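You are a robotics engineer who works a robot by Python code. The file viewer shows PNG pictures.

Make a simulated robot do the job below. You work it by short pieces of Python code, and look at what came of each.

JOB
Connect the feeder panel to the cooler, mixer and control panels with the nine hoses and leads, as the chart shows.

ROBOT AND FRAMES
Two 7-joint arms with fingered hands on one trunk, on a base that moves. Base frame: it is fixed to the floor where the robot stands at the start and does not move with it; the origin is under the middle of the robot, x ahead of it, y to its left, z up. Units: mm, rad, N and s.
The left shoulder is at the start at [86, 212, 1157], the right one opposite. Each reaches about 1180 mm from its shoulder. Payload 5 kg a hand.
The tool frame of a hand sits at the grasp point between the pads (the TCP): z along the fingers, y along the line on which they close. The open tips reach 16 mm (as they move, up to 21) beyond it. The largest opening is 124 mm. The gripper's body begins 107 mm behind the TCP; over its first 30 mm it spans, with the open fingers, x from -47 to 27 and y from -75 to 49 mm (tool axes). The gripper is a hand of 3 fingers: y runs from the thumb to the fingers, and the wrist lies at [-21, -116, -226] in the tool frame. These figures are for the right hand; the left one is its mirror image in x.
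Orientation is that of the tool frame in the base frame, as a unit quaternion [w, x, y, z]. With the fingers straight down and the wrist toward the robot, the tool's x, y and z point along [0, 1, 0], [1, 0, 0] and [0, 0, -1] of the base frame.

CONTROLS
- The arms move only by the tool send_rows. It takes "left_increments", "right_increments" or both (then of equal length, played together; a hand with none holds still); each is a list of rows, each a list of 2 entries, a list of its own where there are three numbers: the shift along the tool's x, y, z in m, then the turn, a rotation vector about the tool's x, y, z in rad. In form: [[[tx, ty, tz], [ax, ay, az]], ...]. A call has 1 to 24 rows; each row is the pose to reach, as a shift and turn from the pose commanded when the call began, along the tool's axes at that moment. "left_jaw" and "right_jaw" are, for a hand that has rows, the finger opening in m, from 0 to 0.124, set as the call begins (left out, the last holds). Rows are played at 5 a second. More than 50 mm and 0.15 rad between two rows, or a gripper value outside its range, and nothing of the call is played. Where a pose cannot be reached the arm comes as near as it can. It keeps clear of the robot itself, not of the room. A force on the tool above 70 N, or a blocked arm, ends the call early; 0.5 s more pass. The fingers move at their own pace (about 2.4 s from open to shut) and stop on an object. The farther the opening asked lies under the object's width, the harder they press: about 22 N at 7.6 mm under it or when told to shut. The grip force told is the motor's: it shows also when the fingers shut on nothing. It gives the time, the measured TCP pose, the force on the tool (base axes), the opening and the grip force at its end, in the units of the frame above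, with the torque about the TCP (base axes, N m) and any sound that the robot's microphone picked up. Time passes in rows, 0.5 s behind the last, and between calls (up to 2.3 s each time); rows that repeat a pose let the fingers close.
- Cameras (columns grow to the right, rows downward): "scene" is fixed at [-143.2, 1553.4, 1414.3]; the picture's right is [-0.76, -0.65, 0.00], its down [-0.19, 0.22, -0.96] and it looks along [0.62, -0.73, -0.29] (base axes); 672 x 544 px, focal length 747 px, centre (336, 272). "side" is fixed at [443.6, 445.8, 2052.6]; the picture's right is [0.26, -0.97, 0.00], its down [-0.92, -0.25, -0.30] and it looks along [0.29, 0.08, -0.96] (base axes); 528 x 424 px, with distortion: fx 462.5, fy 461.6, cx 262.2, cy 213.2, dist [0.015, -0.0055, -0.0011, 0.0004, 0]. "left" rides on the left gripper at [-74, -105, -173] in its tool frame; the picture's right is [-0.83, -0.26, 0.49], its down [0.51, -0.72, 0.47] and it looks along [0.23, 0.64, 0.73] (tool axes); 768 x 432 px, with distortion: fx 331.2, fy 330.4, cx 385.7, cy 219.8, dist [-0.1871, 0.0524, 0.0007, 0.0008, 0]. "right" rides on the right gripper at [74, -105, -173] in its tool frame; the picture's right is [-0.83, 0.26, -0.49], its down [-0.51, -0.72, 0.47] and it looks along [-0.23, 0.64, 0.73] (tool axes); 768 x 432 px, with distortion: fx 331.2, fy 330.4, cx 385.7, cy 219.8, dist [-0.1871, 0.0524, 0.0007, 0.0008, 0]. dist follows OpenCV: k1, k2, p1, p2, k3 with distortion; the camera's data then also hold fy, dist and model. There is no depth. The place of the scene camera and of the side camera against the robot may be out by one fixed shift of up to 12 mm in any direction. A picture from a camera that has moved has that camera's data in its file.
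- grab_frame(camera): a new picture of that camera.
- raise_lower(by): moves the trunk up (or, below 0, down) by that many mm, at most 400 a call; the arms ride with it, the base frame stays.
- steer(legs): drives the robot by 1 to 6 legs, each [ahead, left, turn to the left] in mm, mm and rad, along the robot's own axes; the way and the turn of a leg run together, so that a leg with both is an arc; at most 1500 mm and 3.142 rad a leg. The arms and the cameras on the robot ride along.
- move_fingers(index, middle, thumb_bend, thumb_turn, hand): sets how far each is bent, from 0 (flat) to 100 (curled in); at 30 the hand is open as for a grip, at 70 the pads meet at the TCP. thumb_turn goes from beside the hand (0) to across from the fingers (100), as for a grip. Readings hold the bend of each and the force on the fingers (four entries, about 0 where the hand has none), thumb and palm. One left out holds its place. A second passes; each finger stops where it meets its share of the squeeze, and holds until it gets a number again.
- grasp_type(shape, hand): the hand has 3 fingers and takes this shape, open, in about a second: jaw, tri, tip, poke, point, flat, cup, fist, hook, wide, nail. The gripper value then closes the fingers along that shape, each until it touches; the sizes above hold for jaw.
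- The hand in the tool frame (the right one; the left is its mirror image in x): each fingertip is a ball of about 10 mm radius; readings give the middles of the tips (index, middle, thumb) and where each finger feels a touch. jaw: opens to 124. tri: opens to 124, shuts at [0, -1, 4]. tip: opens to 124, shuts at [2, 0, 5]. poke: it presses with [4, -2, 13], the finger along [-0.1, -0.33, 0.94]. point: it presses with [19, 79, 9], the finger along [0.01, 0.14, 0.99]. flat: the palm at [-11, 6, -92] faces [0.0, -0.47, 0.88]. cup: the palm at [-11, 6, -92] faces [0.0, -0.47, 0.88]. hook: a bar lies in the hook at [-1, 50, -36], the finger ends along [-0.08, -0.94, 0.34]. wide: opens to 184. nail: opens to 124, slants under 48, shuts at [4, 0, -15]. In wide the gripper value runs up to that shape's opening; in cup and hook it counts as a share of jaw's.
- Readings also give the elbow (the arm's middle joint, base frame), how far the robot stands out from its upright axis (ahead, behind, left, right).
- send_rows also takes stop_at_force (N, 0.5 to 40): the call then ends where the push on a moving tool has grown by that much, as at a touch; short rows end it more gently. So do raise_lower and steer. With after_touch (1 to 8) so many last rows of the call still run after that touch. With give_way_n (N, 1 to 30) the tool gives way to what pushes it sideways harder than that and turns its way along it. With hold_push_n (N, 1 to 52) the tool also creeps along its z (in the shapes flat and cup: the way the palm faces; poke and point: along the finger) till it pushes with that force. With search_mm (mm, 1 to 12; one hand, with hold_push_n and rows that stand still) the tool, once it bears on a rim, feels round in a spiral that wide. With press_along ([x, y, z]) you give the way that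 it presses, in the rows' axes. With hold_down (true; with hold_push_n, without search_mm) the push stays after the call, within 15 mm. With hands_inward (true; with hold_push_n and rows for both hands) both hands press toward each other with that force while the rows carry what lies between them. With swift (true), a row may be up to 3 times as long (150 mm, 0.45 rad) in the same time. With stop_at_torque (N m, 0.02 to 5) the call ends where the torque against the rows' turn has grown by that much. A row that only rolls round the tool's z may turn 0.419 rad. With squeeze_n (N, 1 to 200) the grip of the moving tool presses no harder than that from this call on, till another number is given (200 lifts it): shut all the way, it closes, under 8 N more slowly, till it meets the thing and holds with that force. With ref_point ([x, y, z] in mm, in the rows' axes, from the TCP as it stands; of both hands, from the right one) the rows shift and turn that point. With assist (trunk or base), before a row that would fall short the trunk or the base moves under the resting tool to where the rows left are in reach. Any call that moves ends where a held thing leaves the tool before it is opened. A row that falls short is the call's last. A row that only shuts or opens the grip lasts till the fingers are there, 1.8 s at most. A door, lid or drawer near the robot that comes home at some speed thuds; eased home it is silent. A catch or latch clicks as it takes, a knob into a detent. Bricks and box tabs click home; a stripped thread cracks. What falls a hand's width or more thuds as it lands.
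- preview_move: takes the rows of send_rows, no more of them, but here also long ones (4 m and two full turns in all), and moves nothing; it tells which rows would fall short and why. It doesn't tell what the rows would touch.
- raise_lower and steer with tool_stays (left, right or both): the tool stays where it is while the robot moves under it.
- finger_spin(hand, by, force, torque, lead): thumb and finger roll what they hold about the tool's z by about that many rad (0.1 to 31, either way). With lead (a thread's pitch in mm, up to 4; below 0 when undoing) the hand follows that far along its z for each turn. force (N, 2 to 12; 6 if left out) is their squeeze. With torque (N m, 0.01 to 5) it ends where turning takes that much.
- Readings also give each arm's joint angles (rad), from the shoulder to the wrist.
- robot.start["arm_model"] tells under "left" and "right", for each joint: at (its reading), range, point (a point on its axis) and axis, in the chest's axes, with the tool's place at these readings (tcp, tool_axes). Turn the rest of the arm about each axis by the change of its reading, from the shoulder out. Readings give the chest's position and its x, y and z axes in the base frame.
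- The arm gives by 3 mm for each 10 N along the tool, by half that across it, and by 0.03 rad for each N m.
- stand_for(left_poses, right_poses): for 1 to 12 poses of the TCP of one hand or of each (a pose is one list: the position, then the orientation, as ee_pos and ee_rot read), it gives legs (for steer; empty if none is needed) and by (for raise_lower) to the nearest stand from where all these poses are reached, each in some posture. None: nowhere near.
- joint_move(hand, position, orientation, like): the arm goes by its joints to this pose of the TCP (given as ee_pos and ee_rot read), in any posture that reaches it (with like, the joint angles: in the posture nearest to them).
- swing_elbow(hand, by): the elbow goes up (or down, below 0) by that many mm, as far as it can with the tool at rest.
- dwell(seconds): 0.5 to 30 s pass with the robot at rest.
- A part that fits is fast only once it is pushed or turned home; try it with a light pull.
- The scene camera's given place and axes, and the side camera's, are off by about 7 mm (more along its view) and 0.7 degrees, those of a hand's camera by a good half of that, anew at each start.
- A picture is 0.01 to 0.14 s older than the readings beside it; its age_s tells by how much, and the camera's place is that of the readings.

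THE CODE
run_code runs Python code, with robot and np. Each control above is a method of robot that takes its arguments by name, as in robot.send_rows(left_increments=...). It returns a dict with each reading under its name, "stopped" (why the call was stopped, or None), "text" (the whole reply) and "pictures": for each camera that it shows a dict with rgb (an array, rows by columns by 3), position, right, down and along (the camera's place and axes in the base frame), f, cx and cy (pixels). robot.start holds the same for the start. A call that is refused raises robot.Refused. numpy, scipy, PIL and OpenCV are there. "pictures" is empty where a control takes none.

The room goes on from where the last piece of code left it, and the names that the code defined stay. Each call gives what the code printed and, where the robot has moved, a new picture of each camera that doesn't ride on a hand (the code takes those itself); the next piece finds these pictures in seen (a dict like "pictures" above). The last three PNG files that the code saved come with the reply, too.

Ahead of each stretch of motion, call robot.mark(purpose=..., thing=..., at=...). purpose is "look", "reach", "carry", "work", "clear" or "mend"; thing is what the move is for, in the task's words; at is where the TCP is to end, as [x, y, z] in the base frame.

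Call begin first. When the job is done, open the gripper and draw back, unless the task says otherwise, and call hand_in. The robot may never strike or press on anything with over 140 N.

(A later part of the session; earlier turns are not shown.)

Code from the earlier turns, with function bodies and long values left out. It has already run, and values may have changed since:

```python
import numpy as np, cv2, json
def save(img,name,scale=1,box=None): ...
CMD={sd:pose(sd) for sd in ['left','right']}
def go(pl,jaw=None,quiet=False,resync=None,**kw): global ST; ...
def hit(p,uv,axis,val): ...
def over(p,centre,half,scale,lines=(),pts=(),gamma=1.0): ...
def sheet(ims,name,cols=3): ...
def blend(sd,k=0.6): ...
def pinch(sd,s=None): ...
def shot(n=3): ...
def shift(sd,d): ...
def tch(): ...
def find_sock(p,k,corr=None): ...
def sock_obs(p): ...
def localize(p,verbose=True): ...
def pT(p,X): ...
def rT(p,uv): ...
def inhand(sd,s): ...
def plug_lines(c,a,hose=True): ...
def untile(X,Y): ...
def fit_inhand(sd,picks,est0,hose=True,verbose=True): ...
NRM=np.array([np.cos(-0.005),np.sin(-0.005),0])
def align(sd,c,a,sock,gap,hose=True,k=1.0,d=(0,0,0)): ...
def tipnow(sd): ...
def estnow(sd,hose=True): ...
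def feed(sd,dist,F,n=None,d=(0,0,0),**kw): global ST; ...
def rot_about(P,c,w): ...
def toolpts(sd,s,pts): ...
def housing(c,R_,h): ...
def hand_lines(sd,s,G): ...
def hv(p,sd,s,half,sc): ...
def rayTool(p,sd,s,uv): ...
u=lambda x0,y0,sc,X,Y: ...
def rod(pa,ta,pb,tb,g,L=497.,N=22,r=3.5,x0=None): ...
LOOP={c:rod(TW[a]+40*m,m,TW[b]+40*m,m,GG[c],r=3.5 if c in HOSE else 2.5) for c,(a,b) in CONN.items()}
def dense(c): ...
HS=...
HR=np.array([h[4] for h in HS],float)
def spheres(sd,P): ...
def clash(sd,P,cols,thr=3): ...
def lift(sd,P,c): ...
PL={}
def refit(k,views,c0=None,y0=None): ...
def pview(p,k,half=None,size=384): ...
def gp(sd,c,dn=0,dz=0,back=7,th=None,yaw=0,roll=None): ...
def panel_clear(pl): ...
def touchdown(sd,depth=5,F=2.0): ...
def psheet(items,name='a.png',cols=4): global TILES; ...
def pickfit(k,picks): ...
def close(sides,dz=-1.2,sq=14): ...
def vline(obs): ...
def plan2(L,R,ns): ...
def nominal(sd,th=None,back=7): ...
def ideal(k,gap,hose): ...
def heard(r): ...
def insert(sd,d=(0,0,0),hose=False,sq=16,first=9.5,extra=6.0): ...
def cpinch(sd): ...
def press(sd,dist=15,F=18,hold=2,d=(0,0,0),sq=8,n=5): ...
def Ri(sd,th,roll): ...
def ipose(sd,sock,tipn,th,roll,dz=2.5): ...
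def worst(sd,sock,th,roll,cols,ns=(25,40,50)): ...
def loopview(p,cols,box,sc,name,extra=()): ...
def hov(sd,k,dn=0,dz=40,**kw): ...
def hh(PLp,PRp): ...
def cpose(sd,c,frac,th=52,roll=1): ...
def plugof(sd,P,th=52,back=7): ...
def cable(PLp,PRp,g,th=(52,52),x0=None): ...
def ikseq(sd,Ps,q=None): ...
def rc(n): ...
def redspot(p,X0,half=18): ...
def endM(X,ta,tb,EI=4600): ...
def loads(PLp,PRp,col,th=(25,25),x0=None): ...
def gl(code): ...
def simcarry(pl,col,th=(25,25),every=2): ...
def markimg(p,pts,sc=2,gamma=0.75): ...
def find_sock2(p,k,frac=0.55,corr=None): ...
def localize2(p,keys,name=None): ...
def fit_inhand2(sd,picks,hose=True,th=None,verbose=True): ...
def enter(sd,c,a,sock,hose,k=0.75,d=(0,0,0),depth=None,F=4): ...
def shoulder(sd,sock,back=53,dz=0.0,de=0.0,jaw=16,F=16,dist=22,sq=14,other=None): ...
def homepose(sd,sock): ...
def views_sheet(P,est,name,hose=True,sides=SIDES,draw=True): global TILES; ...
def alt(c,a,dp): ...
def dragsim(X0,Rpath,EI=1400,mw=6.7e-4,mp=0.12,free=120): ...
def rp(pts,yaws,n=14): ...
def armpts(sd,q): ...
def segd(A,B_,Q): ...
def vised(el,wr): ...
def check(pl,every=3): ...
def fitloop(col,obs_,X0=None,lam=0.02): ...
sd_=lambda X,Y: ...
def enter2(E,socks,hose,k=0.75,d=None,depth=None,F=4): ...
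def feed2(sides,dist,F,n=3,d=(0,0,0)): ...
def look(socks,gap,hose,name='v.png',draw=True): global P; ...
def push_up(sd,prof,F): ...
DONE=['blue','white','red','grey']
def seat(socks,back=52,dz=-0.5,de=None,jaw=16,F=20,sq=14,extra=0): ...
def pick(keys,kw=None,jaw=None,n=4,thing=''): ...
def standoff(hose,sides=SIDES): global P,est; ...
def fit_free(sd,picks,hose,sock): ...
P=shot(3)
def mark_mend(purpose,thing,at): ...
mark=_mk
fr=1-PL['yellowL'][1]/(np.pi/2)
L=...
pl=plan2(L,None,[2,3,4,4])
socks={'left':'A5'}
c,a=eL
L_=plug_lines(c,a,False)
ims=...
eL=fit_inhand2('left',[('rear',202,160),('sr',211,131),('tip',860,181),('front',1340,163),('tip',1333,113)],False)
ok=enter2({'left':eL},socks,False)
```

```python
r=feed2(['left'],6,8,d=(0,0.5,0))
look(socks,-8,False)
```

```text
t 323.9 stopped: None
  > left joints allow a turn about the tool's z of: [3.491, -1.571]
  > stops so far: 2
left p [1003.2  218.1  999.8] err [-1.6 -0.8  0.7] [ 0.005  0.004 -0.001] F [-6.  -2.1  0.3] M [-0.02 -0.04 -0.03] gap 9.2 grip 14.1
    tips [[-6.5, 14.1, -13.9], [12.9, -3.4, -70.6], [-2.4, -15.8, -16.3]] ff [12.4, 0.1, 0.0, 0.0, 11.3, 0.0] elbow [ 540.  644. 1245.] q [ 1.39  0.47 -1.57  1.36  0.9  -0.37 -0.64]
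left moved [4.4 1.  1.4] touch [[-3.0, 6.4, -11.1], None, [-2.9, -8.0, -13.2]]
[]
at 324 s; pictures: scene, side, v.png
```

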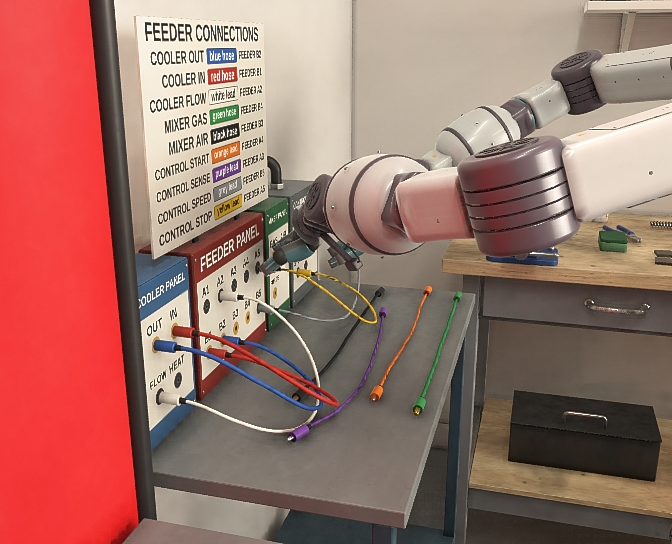

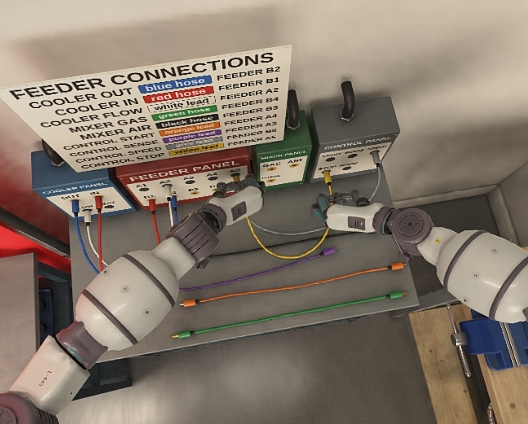

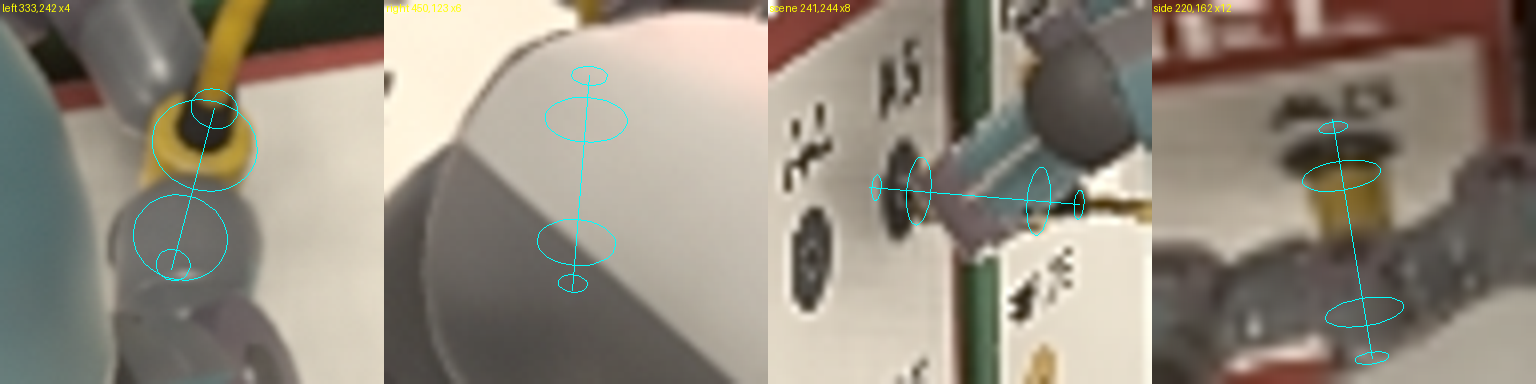

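```python
blend('left',0.5)
res=seat(socks); print(res)
look(socks,-12.5,False)
```

```text
left pinch [ 988.7  219.  1005.8] shift [-23.8   0.   -4.4]
t 329.8 stopped: stopped in row 7 (left hand): the force on the tool changed by as much as was asked; the commanded pose now lies on the row's line, as far along as the tool got
  > left joints allow a turn about the tool's z of: [3.491, -1.571]
  > heard: snap
  > stops so far: 2
  > stopped in row 7 (left hand): the force on the tool changed by as much as was asked; the commanded pose now lies on the row's line, as far along as the tool got
left p [991.2 217.9 999.1] err [-11.9  -0.4   0.1] [ 0.002  0.    -0.001] F [-7.8  1.2  0.9] M [ 0.01 -0.02  0.  ] gap 0.0 grip 13.9
    tips [[-8.1, 7.4, -13.8], [11.6, -3.5, -71.0], [-4.9, -11.3, -15.8]] ff [0.0, 0.1, 0.1, 0.0, 0.1, 0.0] elbow [ 535.  650. 1240.] q [ 1.36  0.49 -1.54  1.4   0.85 -0.39 -0.61]
left ['heard: snap'] [ 9.  -0.5  5.3]
{'left': True}
at 330 s; pictures: scene, side, v.png
```

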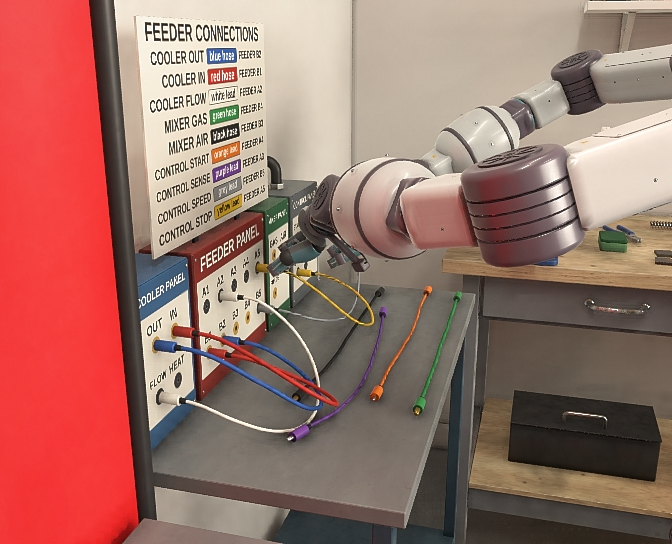

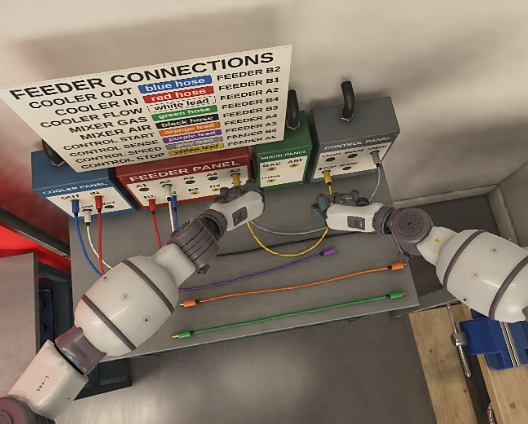

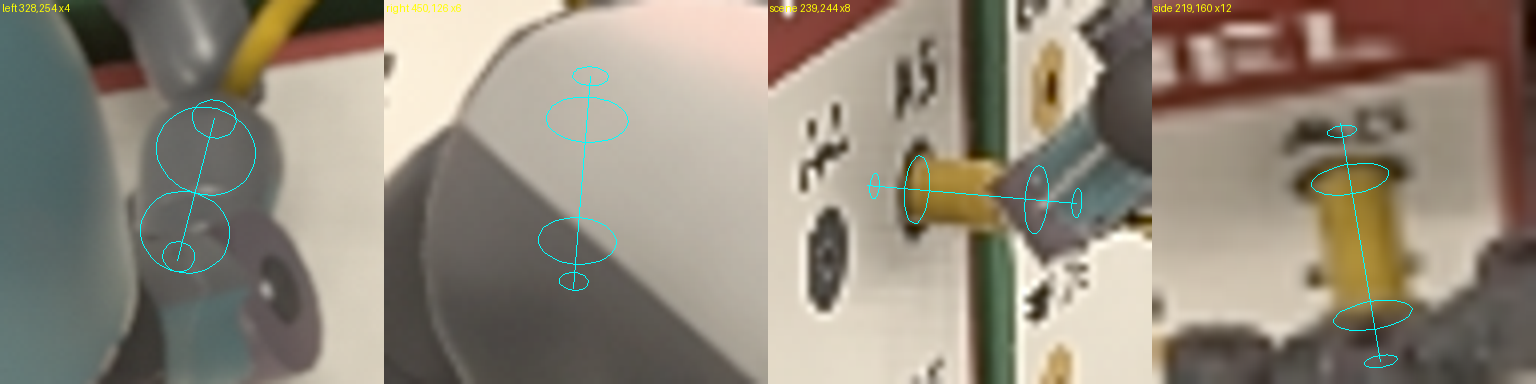

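```python
DONE.append('yellow'); print(DONE)
P=shot(4)
for c_ in P: localize(P[c_],False)
save(P['side']['rgb'],'a.png',4,(60,150,430,350)); save(P['scene']['rgb'],'b.png',4,(140,250,480,470)); save(P['right']['rgb'],'c.png',1.5)
```

```text
['blue', 'white', 'red', 'grey', 'yellow']
at 330 s; pictures: a.png, b.png, c.png
```

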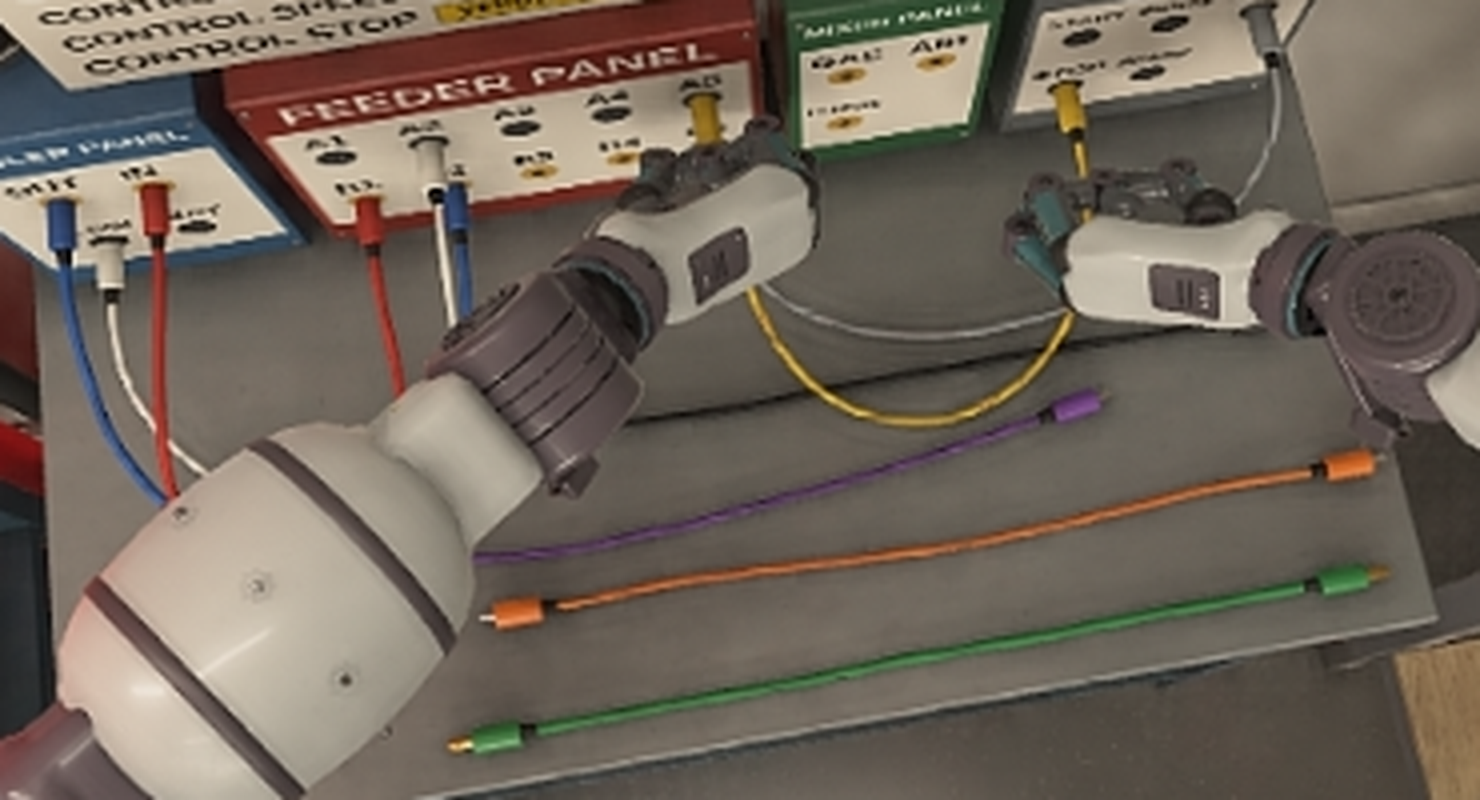

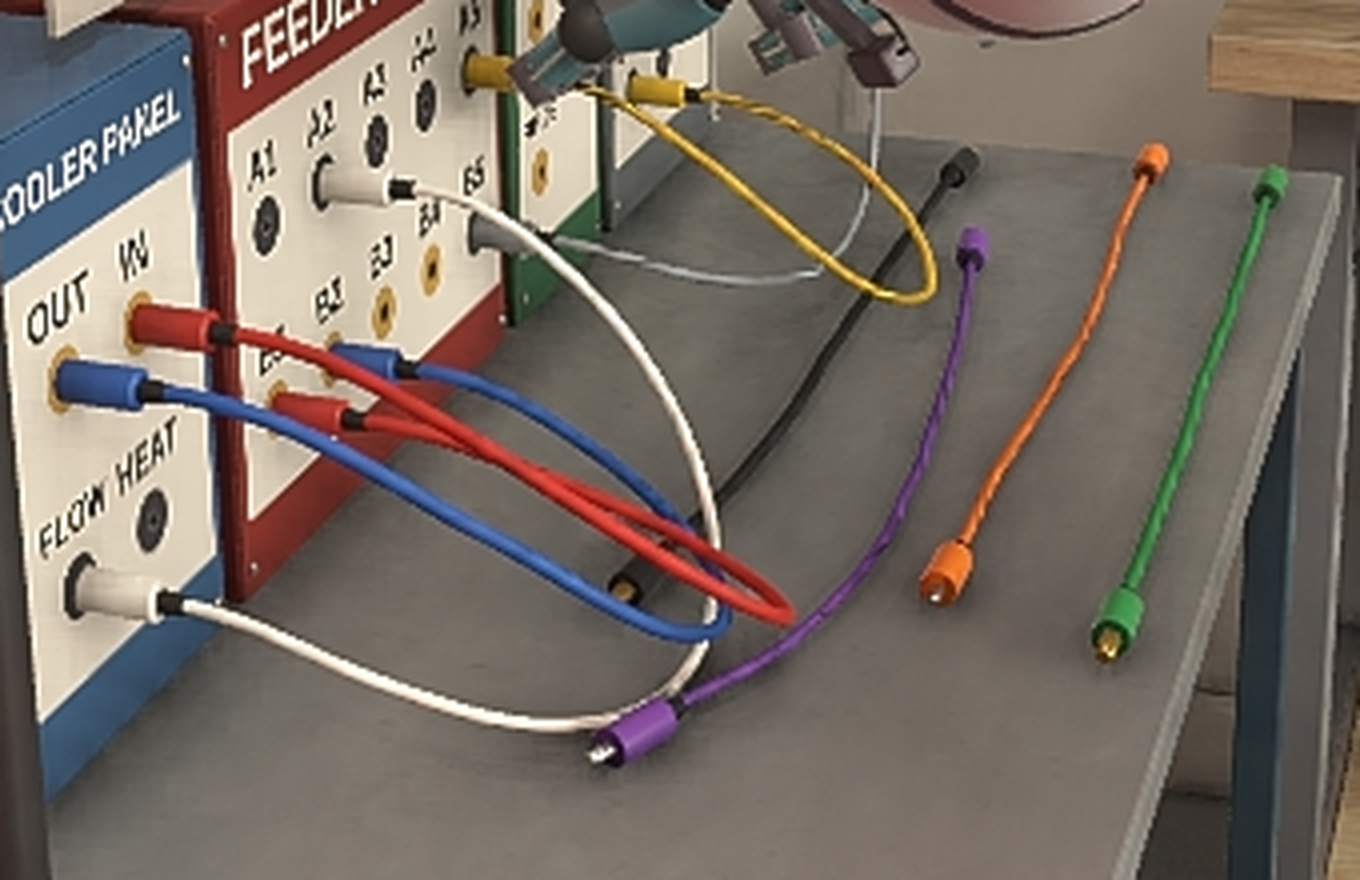

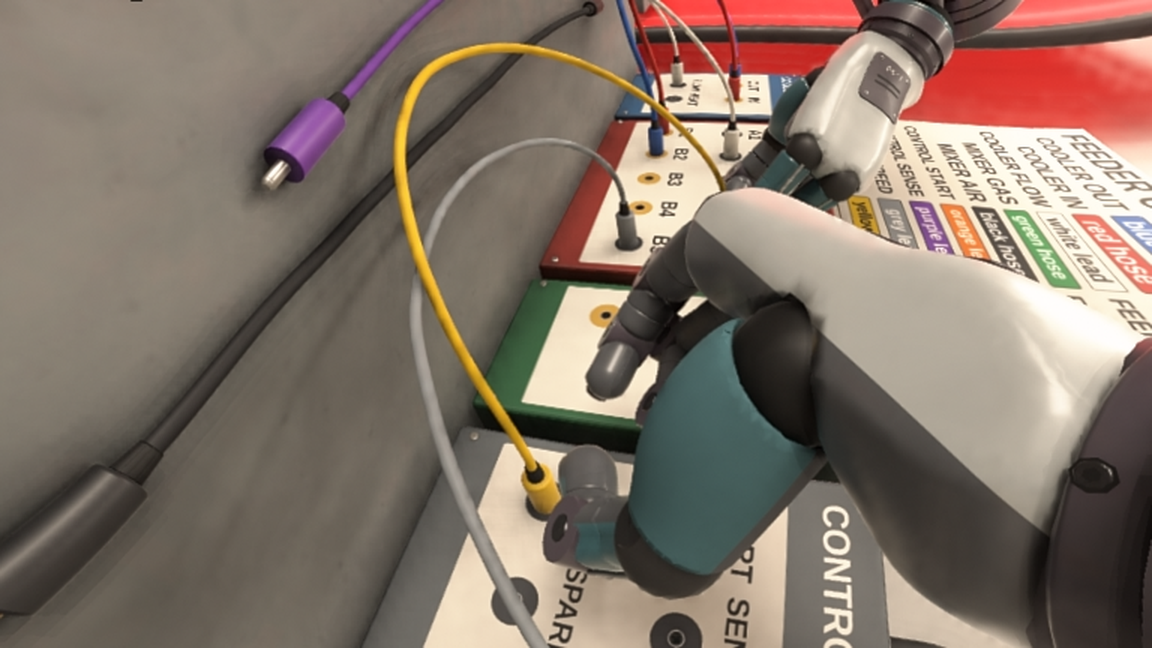

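```python
for c in ['grey','yellow','blue','white','red']: print(c,LOOP[c][::3].round().tolist())
loopview(P['scene'],DONE,(140,250,480,470),4,'b.png'); loopview(P['side'],DONE,(60,150,430,350),4,'a.png'); loopview(P['right'],DONE,(0,0,768,432),2,'c.png')
print([ (h[0]) for h in HS]); print(HR)
```

```text
grey [[977.0, 219.0, 922.0], [917.0, 195.0, 908.0], [881.0, 141.0, 888.0], [865.0, 76.0, 882.0], [864.0, 9.0, 895.0], [876.0, -50.0, 925.0], [903.0, -98.0, 965.0], [953.0, -127.0, 998.0]]
yellow [[977.0, 219.0, 1002.0], [915.0, 217.0, 977.0], [869.0, 202.0, 930.0], [840.0, 165.0, 882.0], [832.0, 105.0, 854.0], [852.0, 42.0, 860.0], [895.0, -0.0, 891.0], [953.0, -17.0, 919.0]]
blue [[979.0, 609.0, 1002.0], [913.0, 607.0, 987.0], [856.0, 593.0, 955.0], [815.0, 556.0, 917.0], [807.0, 495.0, 890.0], [837.0, 436.0, 888.0], [891.0, 400.0, 904.0], [955.0, 388.0, 920.0]]
white [[979.0, 609.0, 922.0], [915.0, 601.0, 902.0], [865.0, 571.0, 869.0], [833.0, 515.0, 852.0], [831.0, 451.0, 870.0], [856.0, 408.0, 914.0], [898.0, 390.0, 963.0], [955.0, 387.0, 998.0]]
red [[979.0, 553.0, 1002.0], [914.0, 563.0, 990.0], [853.0, 572.0, 961.0], [798.0, 555.0, 923.0], [783.0, 502.0, 889.0], [826.0, 453.0, 883.0], [890.0, 438.0, 901.0], [956.0, 442.0, 920.0]]
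['itip', 'iDIP', 'iPIP', 'iprox', 'iMCP', 'mtip', 'mDIP', 'mPIP', 'mprox', 'mMCP', 'ttip', 'tIP', 'tprox', 'tMCP', 'tmeta', 'tbase', 'palm', 'palm', 'palm', 'palm', 'palm', 'palm', 'palm', 'palm', 'flange', 'wrist', 'brk', 'brk', 'cam']
[ 8.5 11.  12.  12.  12.   9.  11.  12.  11.  12.  10.  12.5 11.  15.  21.  18.  16.  18.  20.  22.  16.  18.  20.  22.  38.  62.  10.  10.  18. ]
at 330 s; pictures: b.png, a.png, c.png
```

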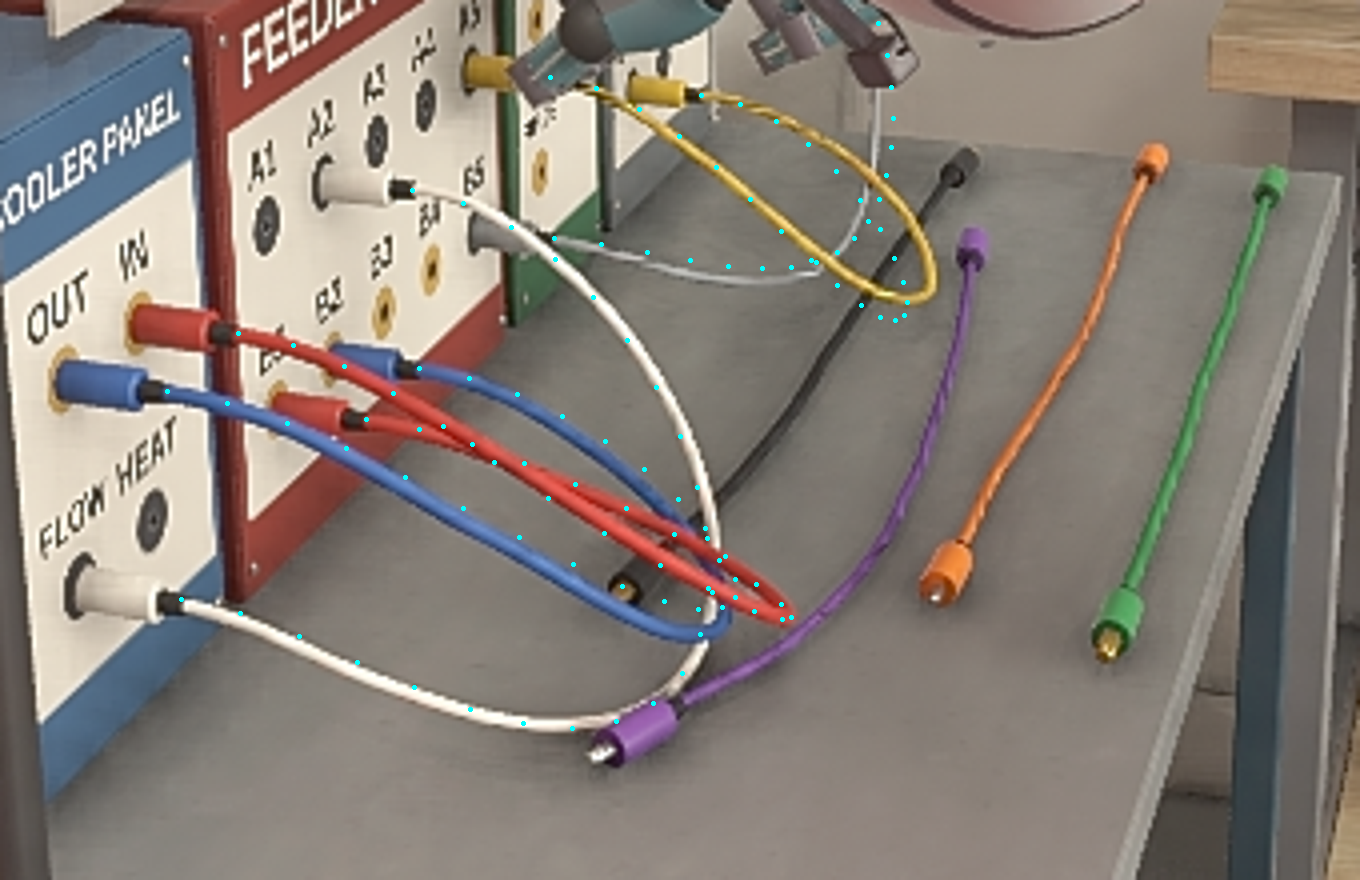

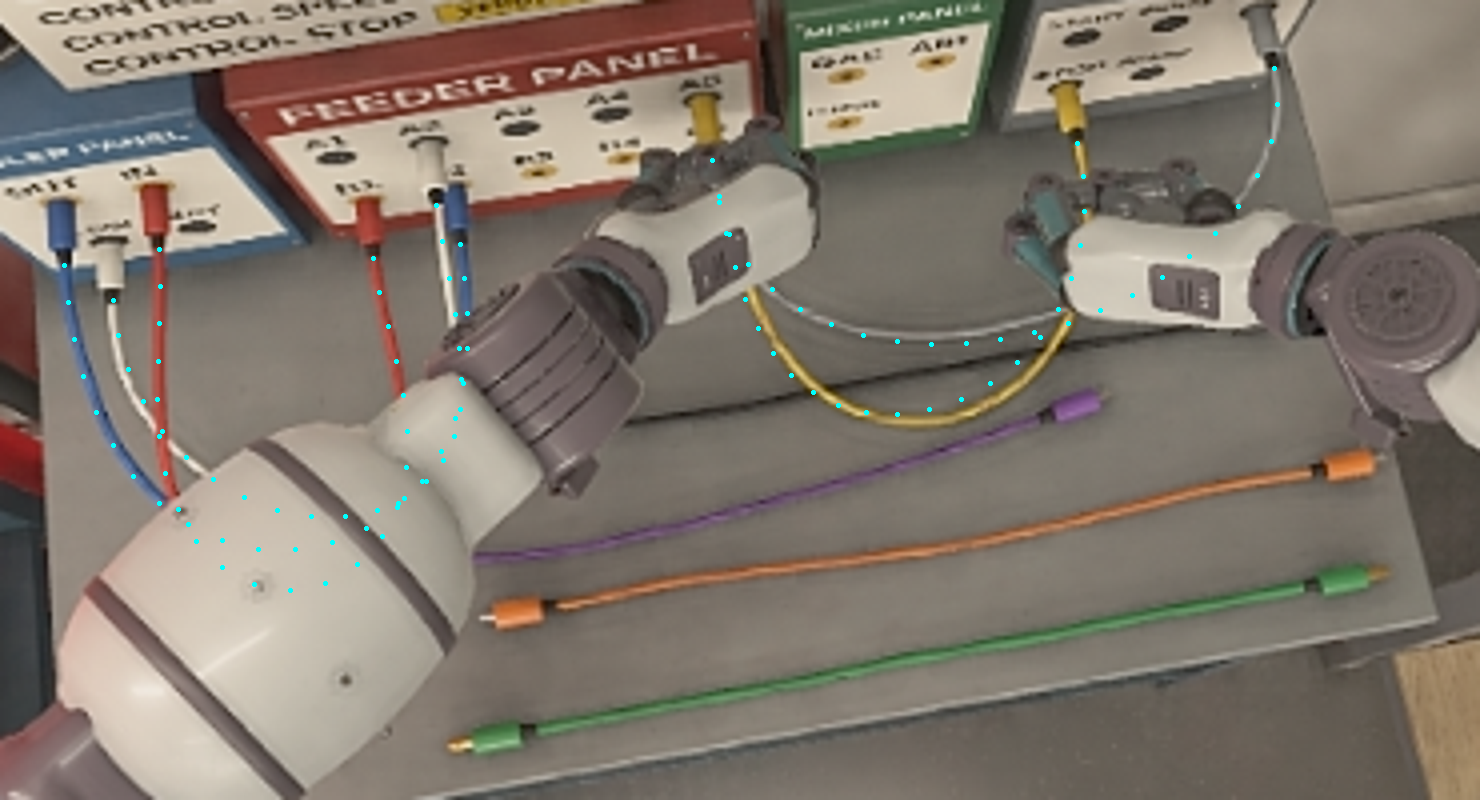

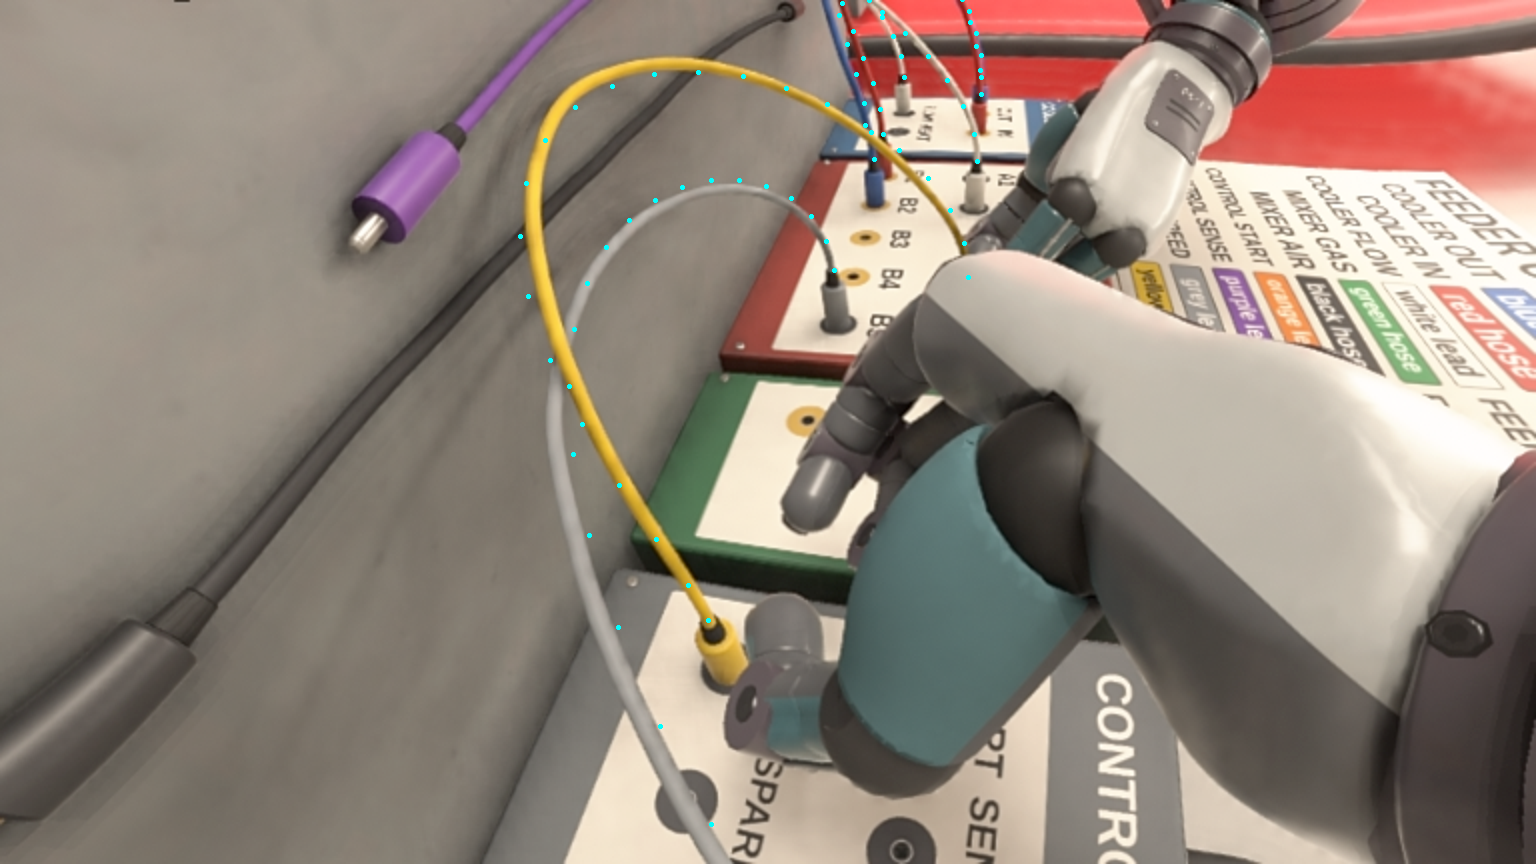

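```python
def px(p,pts,org,sc): return [(p,np.array(q,float)/sc+org-0.5) for q in pts]
fitloop('yellow',px(P['scene'],[(700,148),(790,225),(860,285),(900,298),(933,275),(915,215),(870,170),(790,118)],(140,250),4)+px(P['side'],[(770,340),(820,395),(900,422),(980,410),(1040,360)],(60,150),4)+px(P['right'],[(850,122),(680,63),(560,110),(532,210),(560,340),(630,490)],(0,0),2))
fitloop('grey',px(P['scene'],[(650,260),(750,282),(820,268),(860,215),(876,130)],(140,250),4)+px(P['side'],[(820,318),(920,336),(1020,322),(1258,175)],(60,150),4)+px(P['right'],[(800,200),(730,188),(640,218),(580,300),(553,420),(580,580),(660,750)],(0,0),2))
print(LOOP['yellow'].round().tolist()); print(LOOP['grey'].round().tolist())
# black cord line
for q in [(720,495),(790,415),(830,350),(880,275),(930,205)]: print(hit(P['scene'],np.array(q)/4+(140,250)-0.5,2,853.5).round())
PL['blackR']=(np.array([852,-120,858.]),-np.pi/2)
psheet([(P['right'],'blackR'),(P['scene'],'blackR'),(P['scene'],'blackL'),(P['right'],'blackL')],'a.png',4)
```

```text
yellow [[977.0, 219.0, 1002.0], [898.0, 210.0, 963.0], [845.0, 175.0, 900.0], [821.0, 99.0, 866.0], [852.0, 18.0, 883.0], [930.0, -15.0, 914.0]]
grey [[977.0, 219.0, 922.0], [909.0, 189.0, 899.0], [880.0, 114.0, 874.0], [875.0, 14.0, 883.0], [891.0, -69.0, 932.0], [935.0, -120.0, 989.0]]
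[[977.0, 219.0, 1002.0], [955.0, 219.0, 998.0], [934.0, 217.0, 990.0], [915.0, 214.0, 977.0], [898.0, 210.0, 963.0], [883.0, 204.0, 947.0], [869.0, 197.0, 931.0], [856.0, 187.0, 915.0], [845.0, 175.0, 900.0], [835.0, 160.0, 887.0], [828.0, 142.0, 877.0], [823.0, 121.0, 870.0], [821.0, 99.0, 866.0], [823.0, 76.0, 866.0], [829.0, 55.0, 869.0], [839.0, 35.0, 875.0], [852.0, 18.0, 883.0], [869.0, 5.0, 891.0], [887.0, -4.0, 899.0], [908.0, -11.0, 907.0], [930.0, -15.0, 914.0], [953.0, -17.0, 920.0], [976.0, -18.0, 922.0]]
[[977.0, 219.0, 922.0], [955.0, 217.0, 920.0], [936.0, 211.0, 914.0], [921.0, 201.0, 907.0], [909.0, 189.0, 899.0], [899.0, 175.0, 892.0], [891.0, 157.0, 885.0], [885.0, 137.0, 879.0], [880.0, 114.0, 874.0], [877.0, 89.0, 873.0], [875.0, 64.0, 873.0], [874.0, 38.0, 877.0], [875.0, 14.0, 883.0], [877.0, -10.0, 893.0], [880.0, -31.0, 904.0], [885.0, -51.0, 917.0], [891.0, -69.0, 932.0], [899.0, -84.0, 947.0], [908.0, -98.0, 962.0], [920.0, -111.0, 977.0], [935.0, -120.0, 989.0], [953.0, -127.0, 998.0], [975.0, -130.0, 1002.0]]
[861. 333. 854.]
[855. 240. 854.]
[857. 158. 854.]
[858.  51. 854.]
[857. -64. 854.]
at 330 s; pictures: a.png
```

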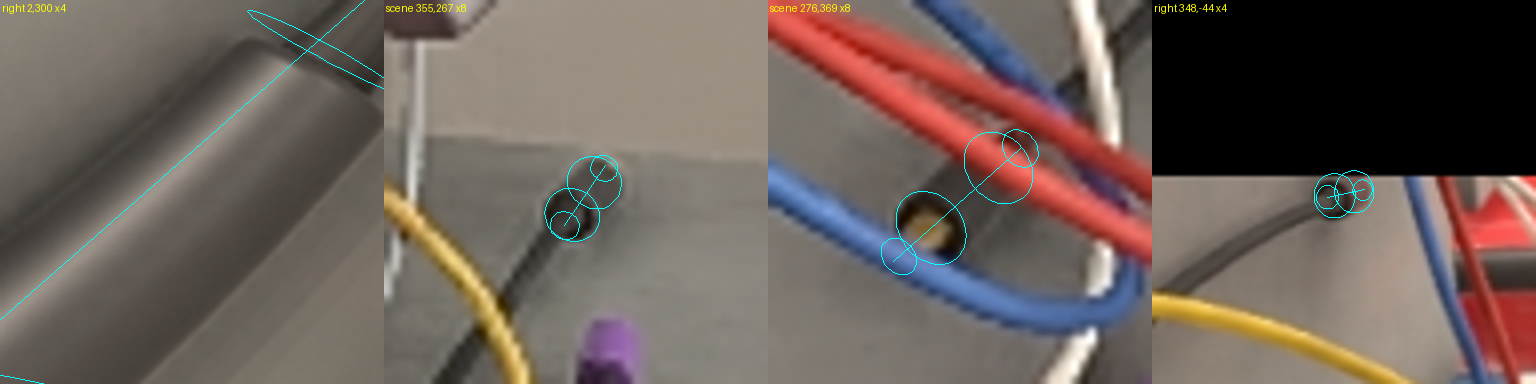

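```python
print('pick L')
for e2 in (345,330,315,300):
  for th in (52,44,36):
    PL['tmp']=(np.array([860,e2,858.]),np.radians(86))
    w={}
    for dz in (0,35):
        for c,v in clash('left',hov('left','tmp',dz=dz,th=np.radians(th)),DONE,thr=8).items():
            if c not in w or v[0]>w[c][0]: w[c]=v
    print(e2,th,w)
print('pick R')
for th in (52,44,36):
  for roll in (2,8):
    print(th,roll,[clash('right',hov('right','blackR',dz=dz,th=np.radians(th),roll=np.radians(roll)),DONE,thr=8) for dz in (0,35)])
print('B3')
for th in (52,44,36):
  for roll in (0,-6,-12,-18): print(th,roll,worst('left','B3',th,roll,DONE,(28,42,60)),'| AIR',worst('right','AIR',th,roll,DONE,(28,42,60)))
```

```text
pick L
345 52 {}
345 44 {}
345 36 {}
330 52 {}
330 44 {}
330 36 {}
315 52 {}
315 44 {}
315 36 {}
300 52 {'yellow': (1, 'palm', 136)}
300 44 {'yellow': (-5, 'iMCP', 129)}
300 36 {}
pick R
52 2 [{'grey': (10, 'mMCP', 128)}, {'grey': (5, 'mprox', 120)}]
52 8 [{'grey': (11, 'mMCP', 128)}, {'grey': (9, 'iprox', 128)}]
44 2 [{'grey': (10, 'mMCP', 125)}, {'grey': (7, 'iprox', 126)}]
44 8 [{'grey': (12, 'iMCP', 134)}, {'grey': (11, 'iprox', 125)}]
36 2 [{'grey': (12, 'iMCP', 132)}, {'grey': (10, 'iprox', 123)}]
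36 8 [{'grey': (9, 'iMCP', 132)}, {'grey': (11, 'iprox', 123)}]
B3
52 0 {'blue': (3, 'tIP', 22), 'white': (7, 'tmeta', 104)} | AIR {}
52 -6 {'blue': (0, 'tIP', 22), 'white': (3, 'tmeta', 104)} | AIR {}
52 -12 {'white': (-3, 'tmeta', 100)} | AIR {}
52 -18 {} | AIR {}
44 0 {'blue': (4, 'tIP', 22), 'white': (8, 'tmeta', 96)} | AIR {}
44 -6 {'blue': (0, 'tIP', 22), 'white': (3, 'tmeta', 96)} | AIR {}
44 -12 {} | AIR {}
44 -18 {} | AIR {}
36 0 {'blue': (4, 'tIP', 22), 'white': (9, 'tmeta', 87)} | AIR {}
36 -6 {'blue': (0, 'tIP', 22), 'white': (2, 'tmeta', 74)} | AIR {}
36 -12 {} | AIR {}
36 -18 {} | AIR {}
at 330 s; pictures: none, as the robot has not moved
```

```python
blend('left',0.8); blend('right',0.5)
PL['blackR']=(np.array([854,-120,858.]),-np.pi/2)
PL['blackL2']=(np.array([861,333,858.]),np.radians(85))
L=[shift('left',[-15,0,0]),shift('left',[-55,25,25]),cpose('left',[880,285,985],0.55,52,1),hov('left','blackL2',dz=70),hov('left','blackL2',dz=38)]
R=[shift('right',[-22,0,14]),cpose('right',[865,-45,1000],0.8,52,1),cpose('right',[822,-85,965],0.4,52,2),hov('right','blackR',dz=48,dn=-22),hov('right','blackR',dz=35)]
pl=plan2(L,R,[2,3,5,6,3]); panel_clear(pl); print(check(pl))
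for i in range(len(pl['right'])): print(i,clash('right',pl['right'][i],DONE),clash('left',pl['left'][i],DONE))
```

```text
left max step 21.5 0.177
right max step 21.9 0.139
{'left': {'panel': 36.6, 'table': 39.6, 'post': 373}, 'right': {'panel': 91.1, 'table': 36.6, 'post': 679, 'grey': (13, 'iprox', 128)}}
rows 19 hand-hand 25 vise 194 {'left': ('elbow lowest', [462.0, 540.0, 1054.0], [0.9, 0.24, -1.14, 1.42, -0.29, -1.69, 0.49]), 'right': ('elbow lowest', [507.0, -246.0, 1295.0], [1.52, 0.69, -2.07, 1.58, 0.35, -1.46, 1.09])} 
True
0 {} {}
1 {} {}
2 {} {}
3 {} {}
4 {} {}
5 {} {}
6 {} {}
7 {} {}
8 {} {}
9 {} {}
10 {} {}
11 {} {}
12 {} {}
13 {'grey': (1, 'iPIP', 123)} {}
14 {'grey': (2, 'iPIP', 123)} {}
15 {'grey': (0, 'iprox', 128)} {}
16 {'grey': (6, 'iprox', 128)} {}
17 {'grey': (13, 'iprox', 128)} {}
18 {'grey': (6, 'mprox', 120)} {}
at 330 s; pictures: none, as the robot has not moved
```

```python
L=[shift('left',[-15,0,0]),shift('left',[-55,25,25]),cpose('left',[880,285,985],0.6,52,1),hov('left','blackL2',dz=70),hov('left','blackL2',dz=38)]
R=[shift('right',[-22,0,14]),cpose('right',[865,-45,1000],0.8,52,1),cpose('right',[815,-88,960],0.4,52,2),hov('right','blackR',dz=42,dn=-28),hov('right','blackR',dz=33)]
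pl=plan2(L,R,[2,3,6,8,3]); panel_clear(pl); assert check(pl)
mark('reach','black hose plugs',R[-1][0])
r=go(pl,jaw={'left':22,'right':22})
P=shot(3)
for c_ in P: localize(P[c_],False)
psheet([(P['right'],'blackR'),(P['scene'],'blackR'),(P['side'],'blackR'),(P['left'],'blackL')],'a.png',4)
save(P['right']['rgb'],'b.png'); save(P['left']['rgb'],'c.png')
```

```text
left max step 21.8 0.142
right max step 22.0 0.129
{'left': {'panel': 36.6, 'table': 39.6, 'post': 373}, 'right': {'panel': 91.1, 'table': 34.6, 'post': 679, 'grey': (11, 'iprox', 129)}}
rows 22 hand-hand 25 vise 194 {'left': ('elbow lowest', [461.0, 540.0, 1054.0], [0.9, 0.24, -1.14, 1.42, -0.29, -1.69, 0.49]), 'right': ('elbow lowest', [506.0, -246.0, 1292.0], [1.51, 0.69, -2.06, 1.58, 0.35, -1.46, 1.09])} 
t 334.7 stopped: None
  > left joints allow a turn about the tool's z of: [2.443, -1.047]
  > right joints allow a turn about the tool's z of: [2.094, -3.142]
  > stops so far: 2
left p [866.5 339.4 891.1] err [ 3.1 -0.8 -1.7] [ 0.    -0.003  0.004] F [-0.4  0.1 -0.5] M [ 0.01  0.   -0.01] gap 23.3 grip 0.1
    tips [[-5.0, 20.7, -13.8], [10.4, -4.7, -56.6], [-2.7, -22.2, -17.0]] ff [0.0, 0.0, 0.0, 0.0, 0.1, 0.0] elbow [ 463.  539. 1054.] q [ 0.91  0.24 -1.14  1.41 -0.29 -1.69  0.5 ]
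right p [ 858.9 -128.3  888. ] err [ 3.2 -0.9  0.2] [0.003 0.006 0.001] F [ 0.2  0.1 -0.3] M [-0.01 -0.02  0.04] gap 22.7 grip 0.0
    tips [[4.9, 20.9, -14.9], [-13.1, -5.2, -57.7], [3.1, -22.4, -17.6]] ff [0.0, 0.1, 0.1, 0.1, 0.1, 0.0] elbow [ 499. -254. 1276.] q [ 1.46  0.71 -1.98  1.57  0.31 -1.47  1.03]
at 335 s; pictures: scene, side, a.png, b.png, c.png
```

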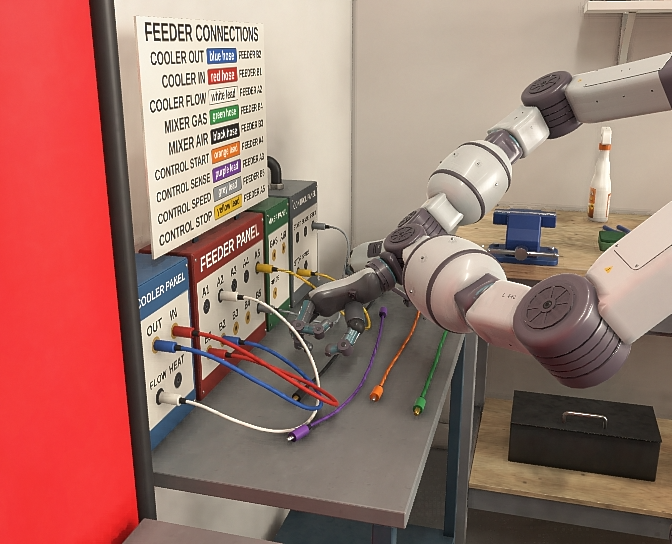

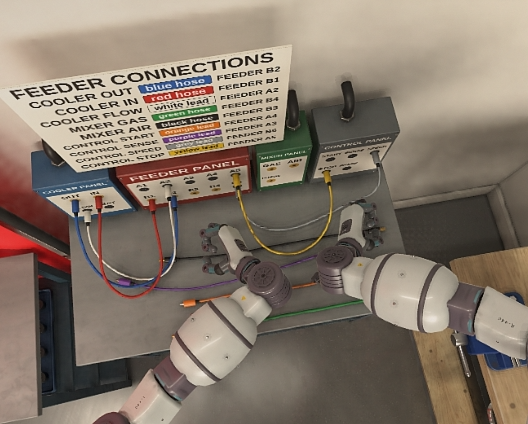

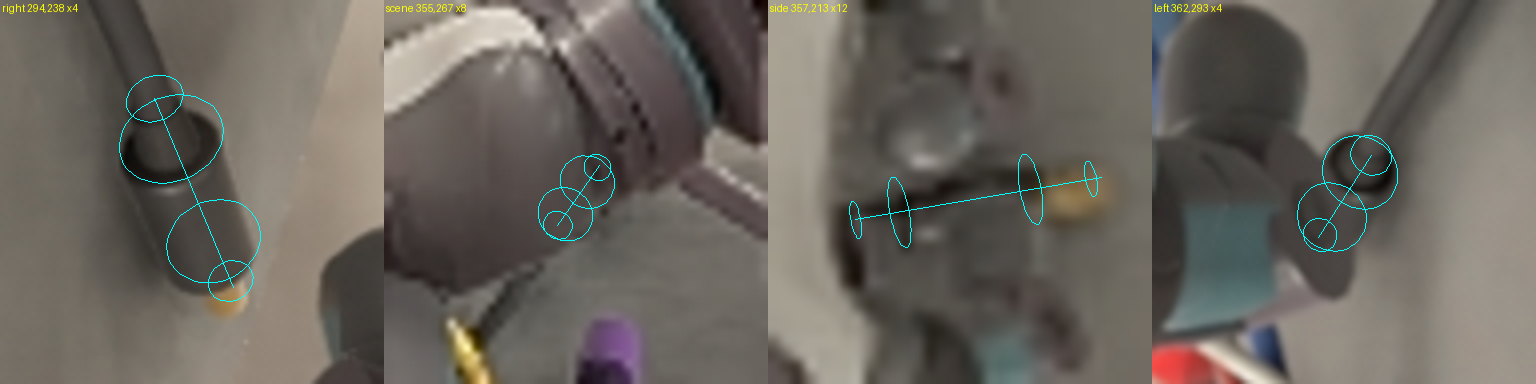

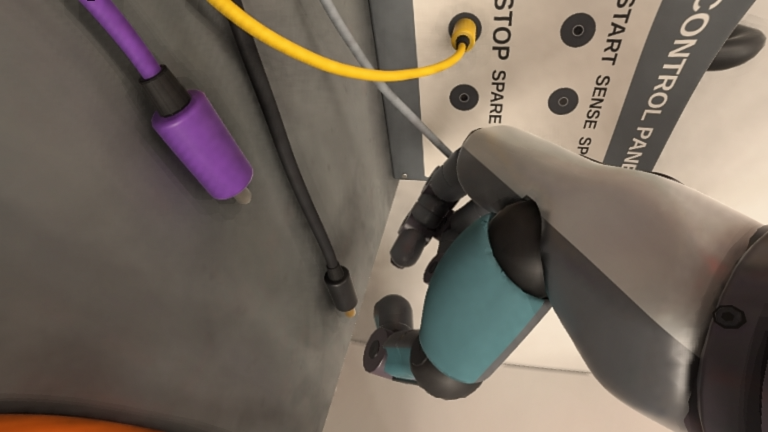

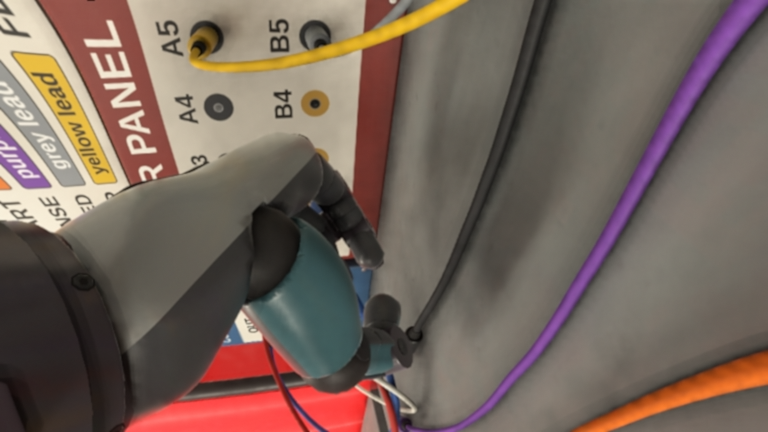

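```python
pickfit('blackR',[('rear',170,149),('tip',228,305),('tip',1112,190)])
psheet([(P['right'],'blackR'),(P['side'],'blackR')],'a.png',2)
ok=pick({'right':'blackR'},{},jaw=22,thing='black hose right plug'); print(ok)
```

```text
blackR [ 852.2 -121.3  858. ] -92.4 [ 0.1  0.1  0.5  0.4 -0.4 -0.1 -0.3]
None {'right': (array([ 852.4, -113.8,  861.6]), array([0.5, 0.2, 0. ]))}
t 337.3 stopped: None
  > right joints allow a turn about the tool's z of: [1.047, -2.793]
  > stops so far: 2
right p [ 854.  -129.8  855. ] err [ 0.4 -1.   1.4] [ 0.    -0.006 -0.   ] F [ 1.4 -0.5  3.5] M [ 0.04 -0.04  0.02] gap 11.9 grip 13.5
    tips [[5.8, 14.0, -15.3], [-12.9, -4.0, -59.7], [3.2, -16.7, -18.1]] ff [13.2, 0.0, 0.1, 0.1, 8.8, 0.0] elbow [ 500. -238. 1258.] q [ 1.41  0.67 -1.98  1.51  0.3  -1.48  1.09]
touch None [[4.6, 6.2, -10.2], None, [2.3, -7.7, -13.9]]
[array([ 852.8, -115.3,  860.9])]
True
at 337 s; pictures: scene, side, a.png, b.png
```

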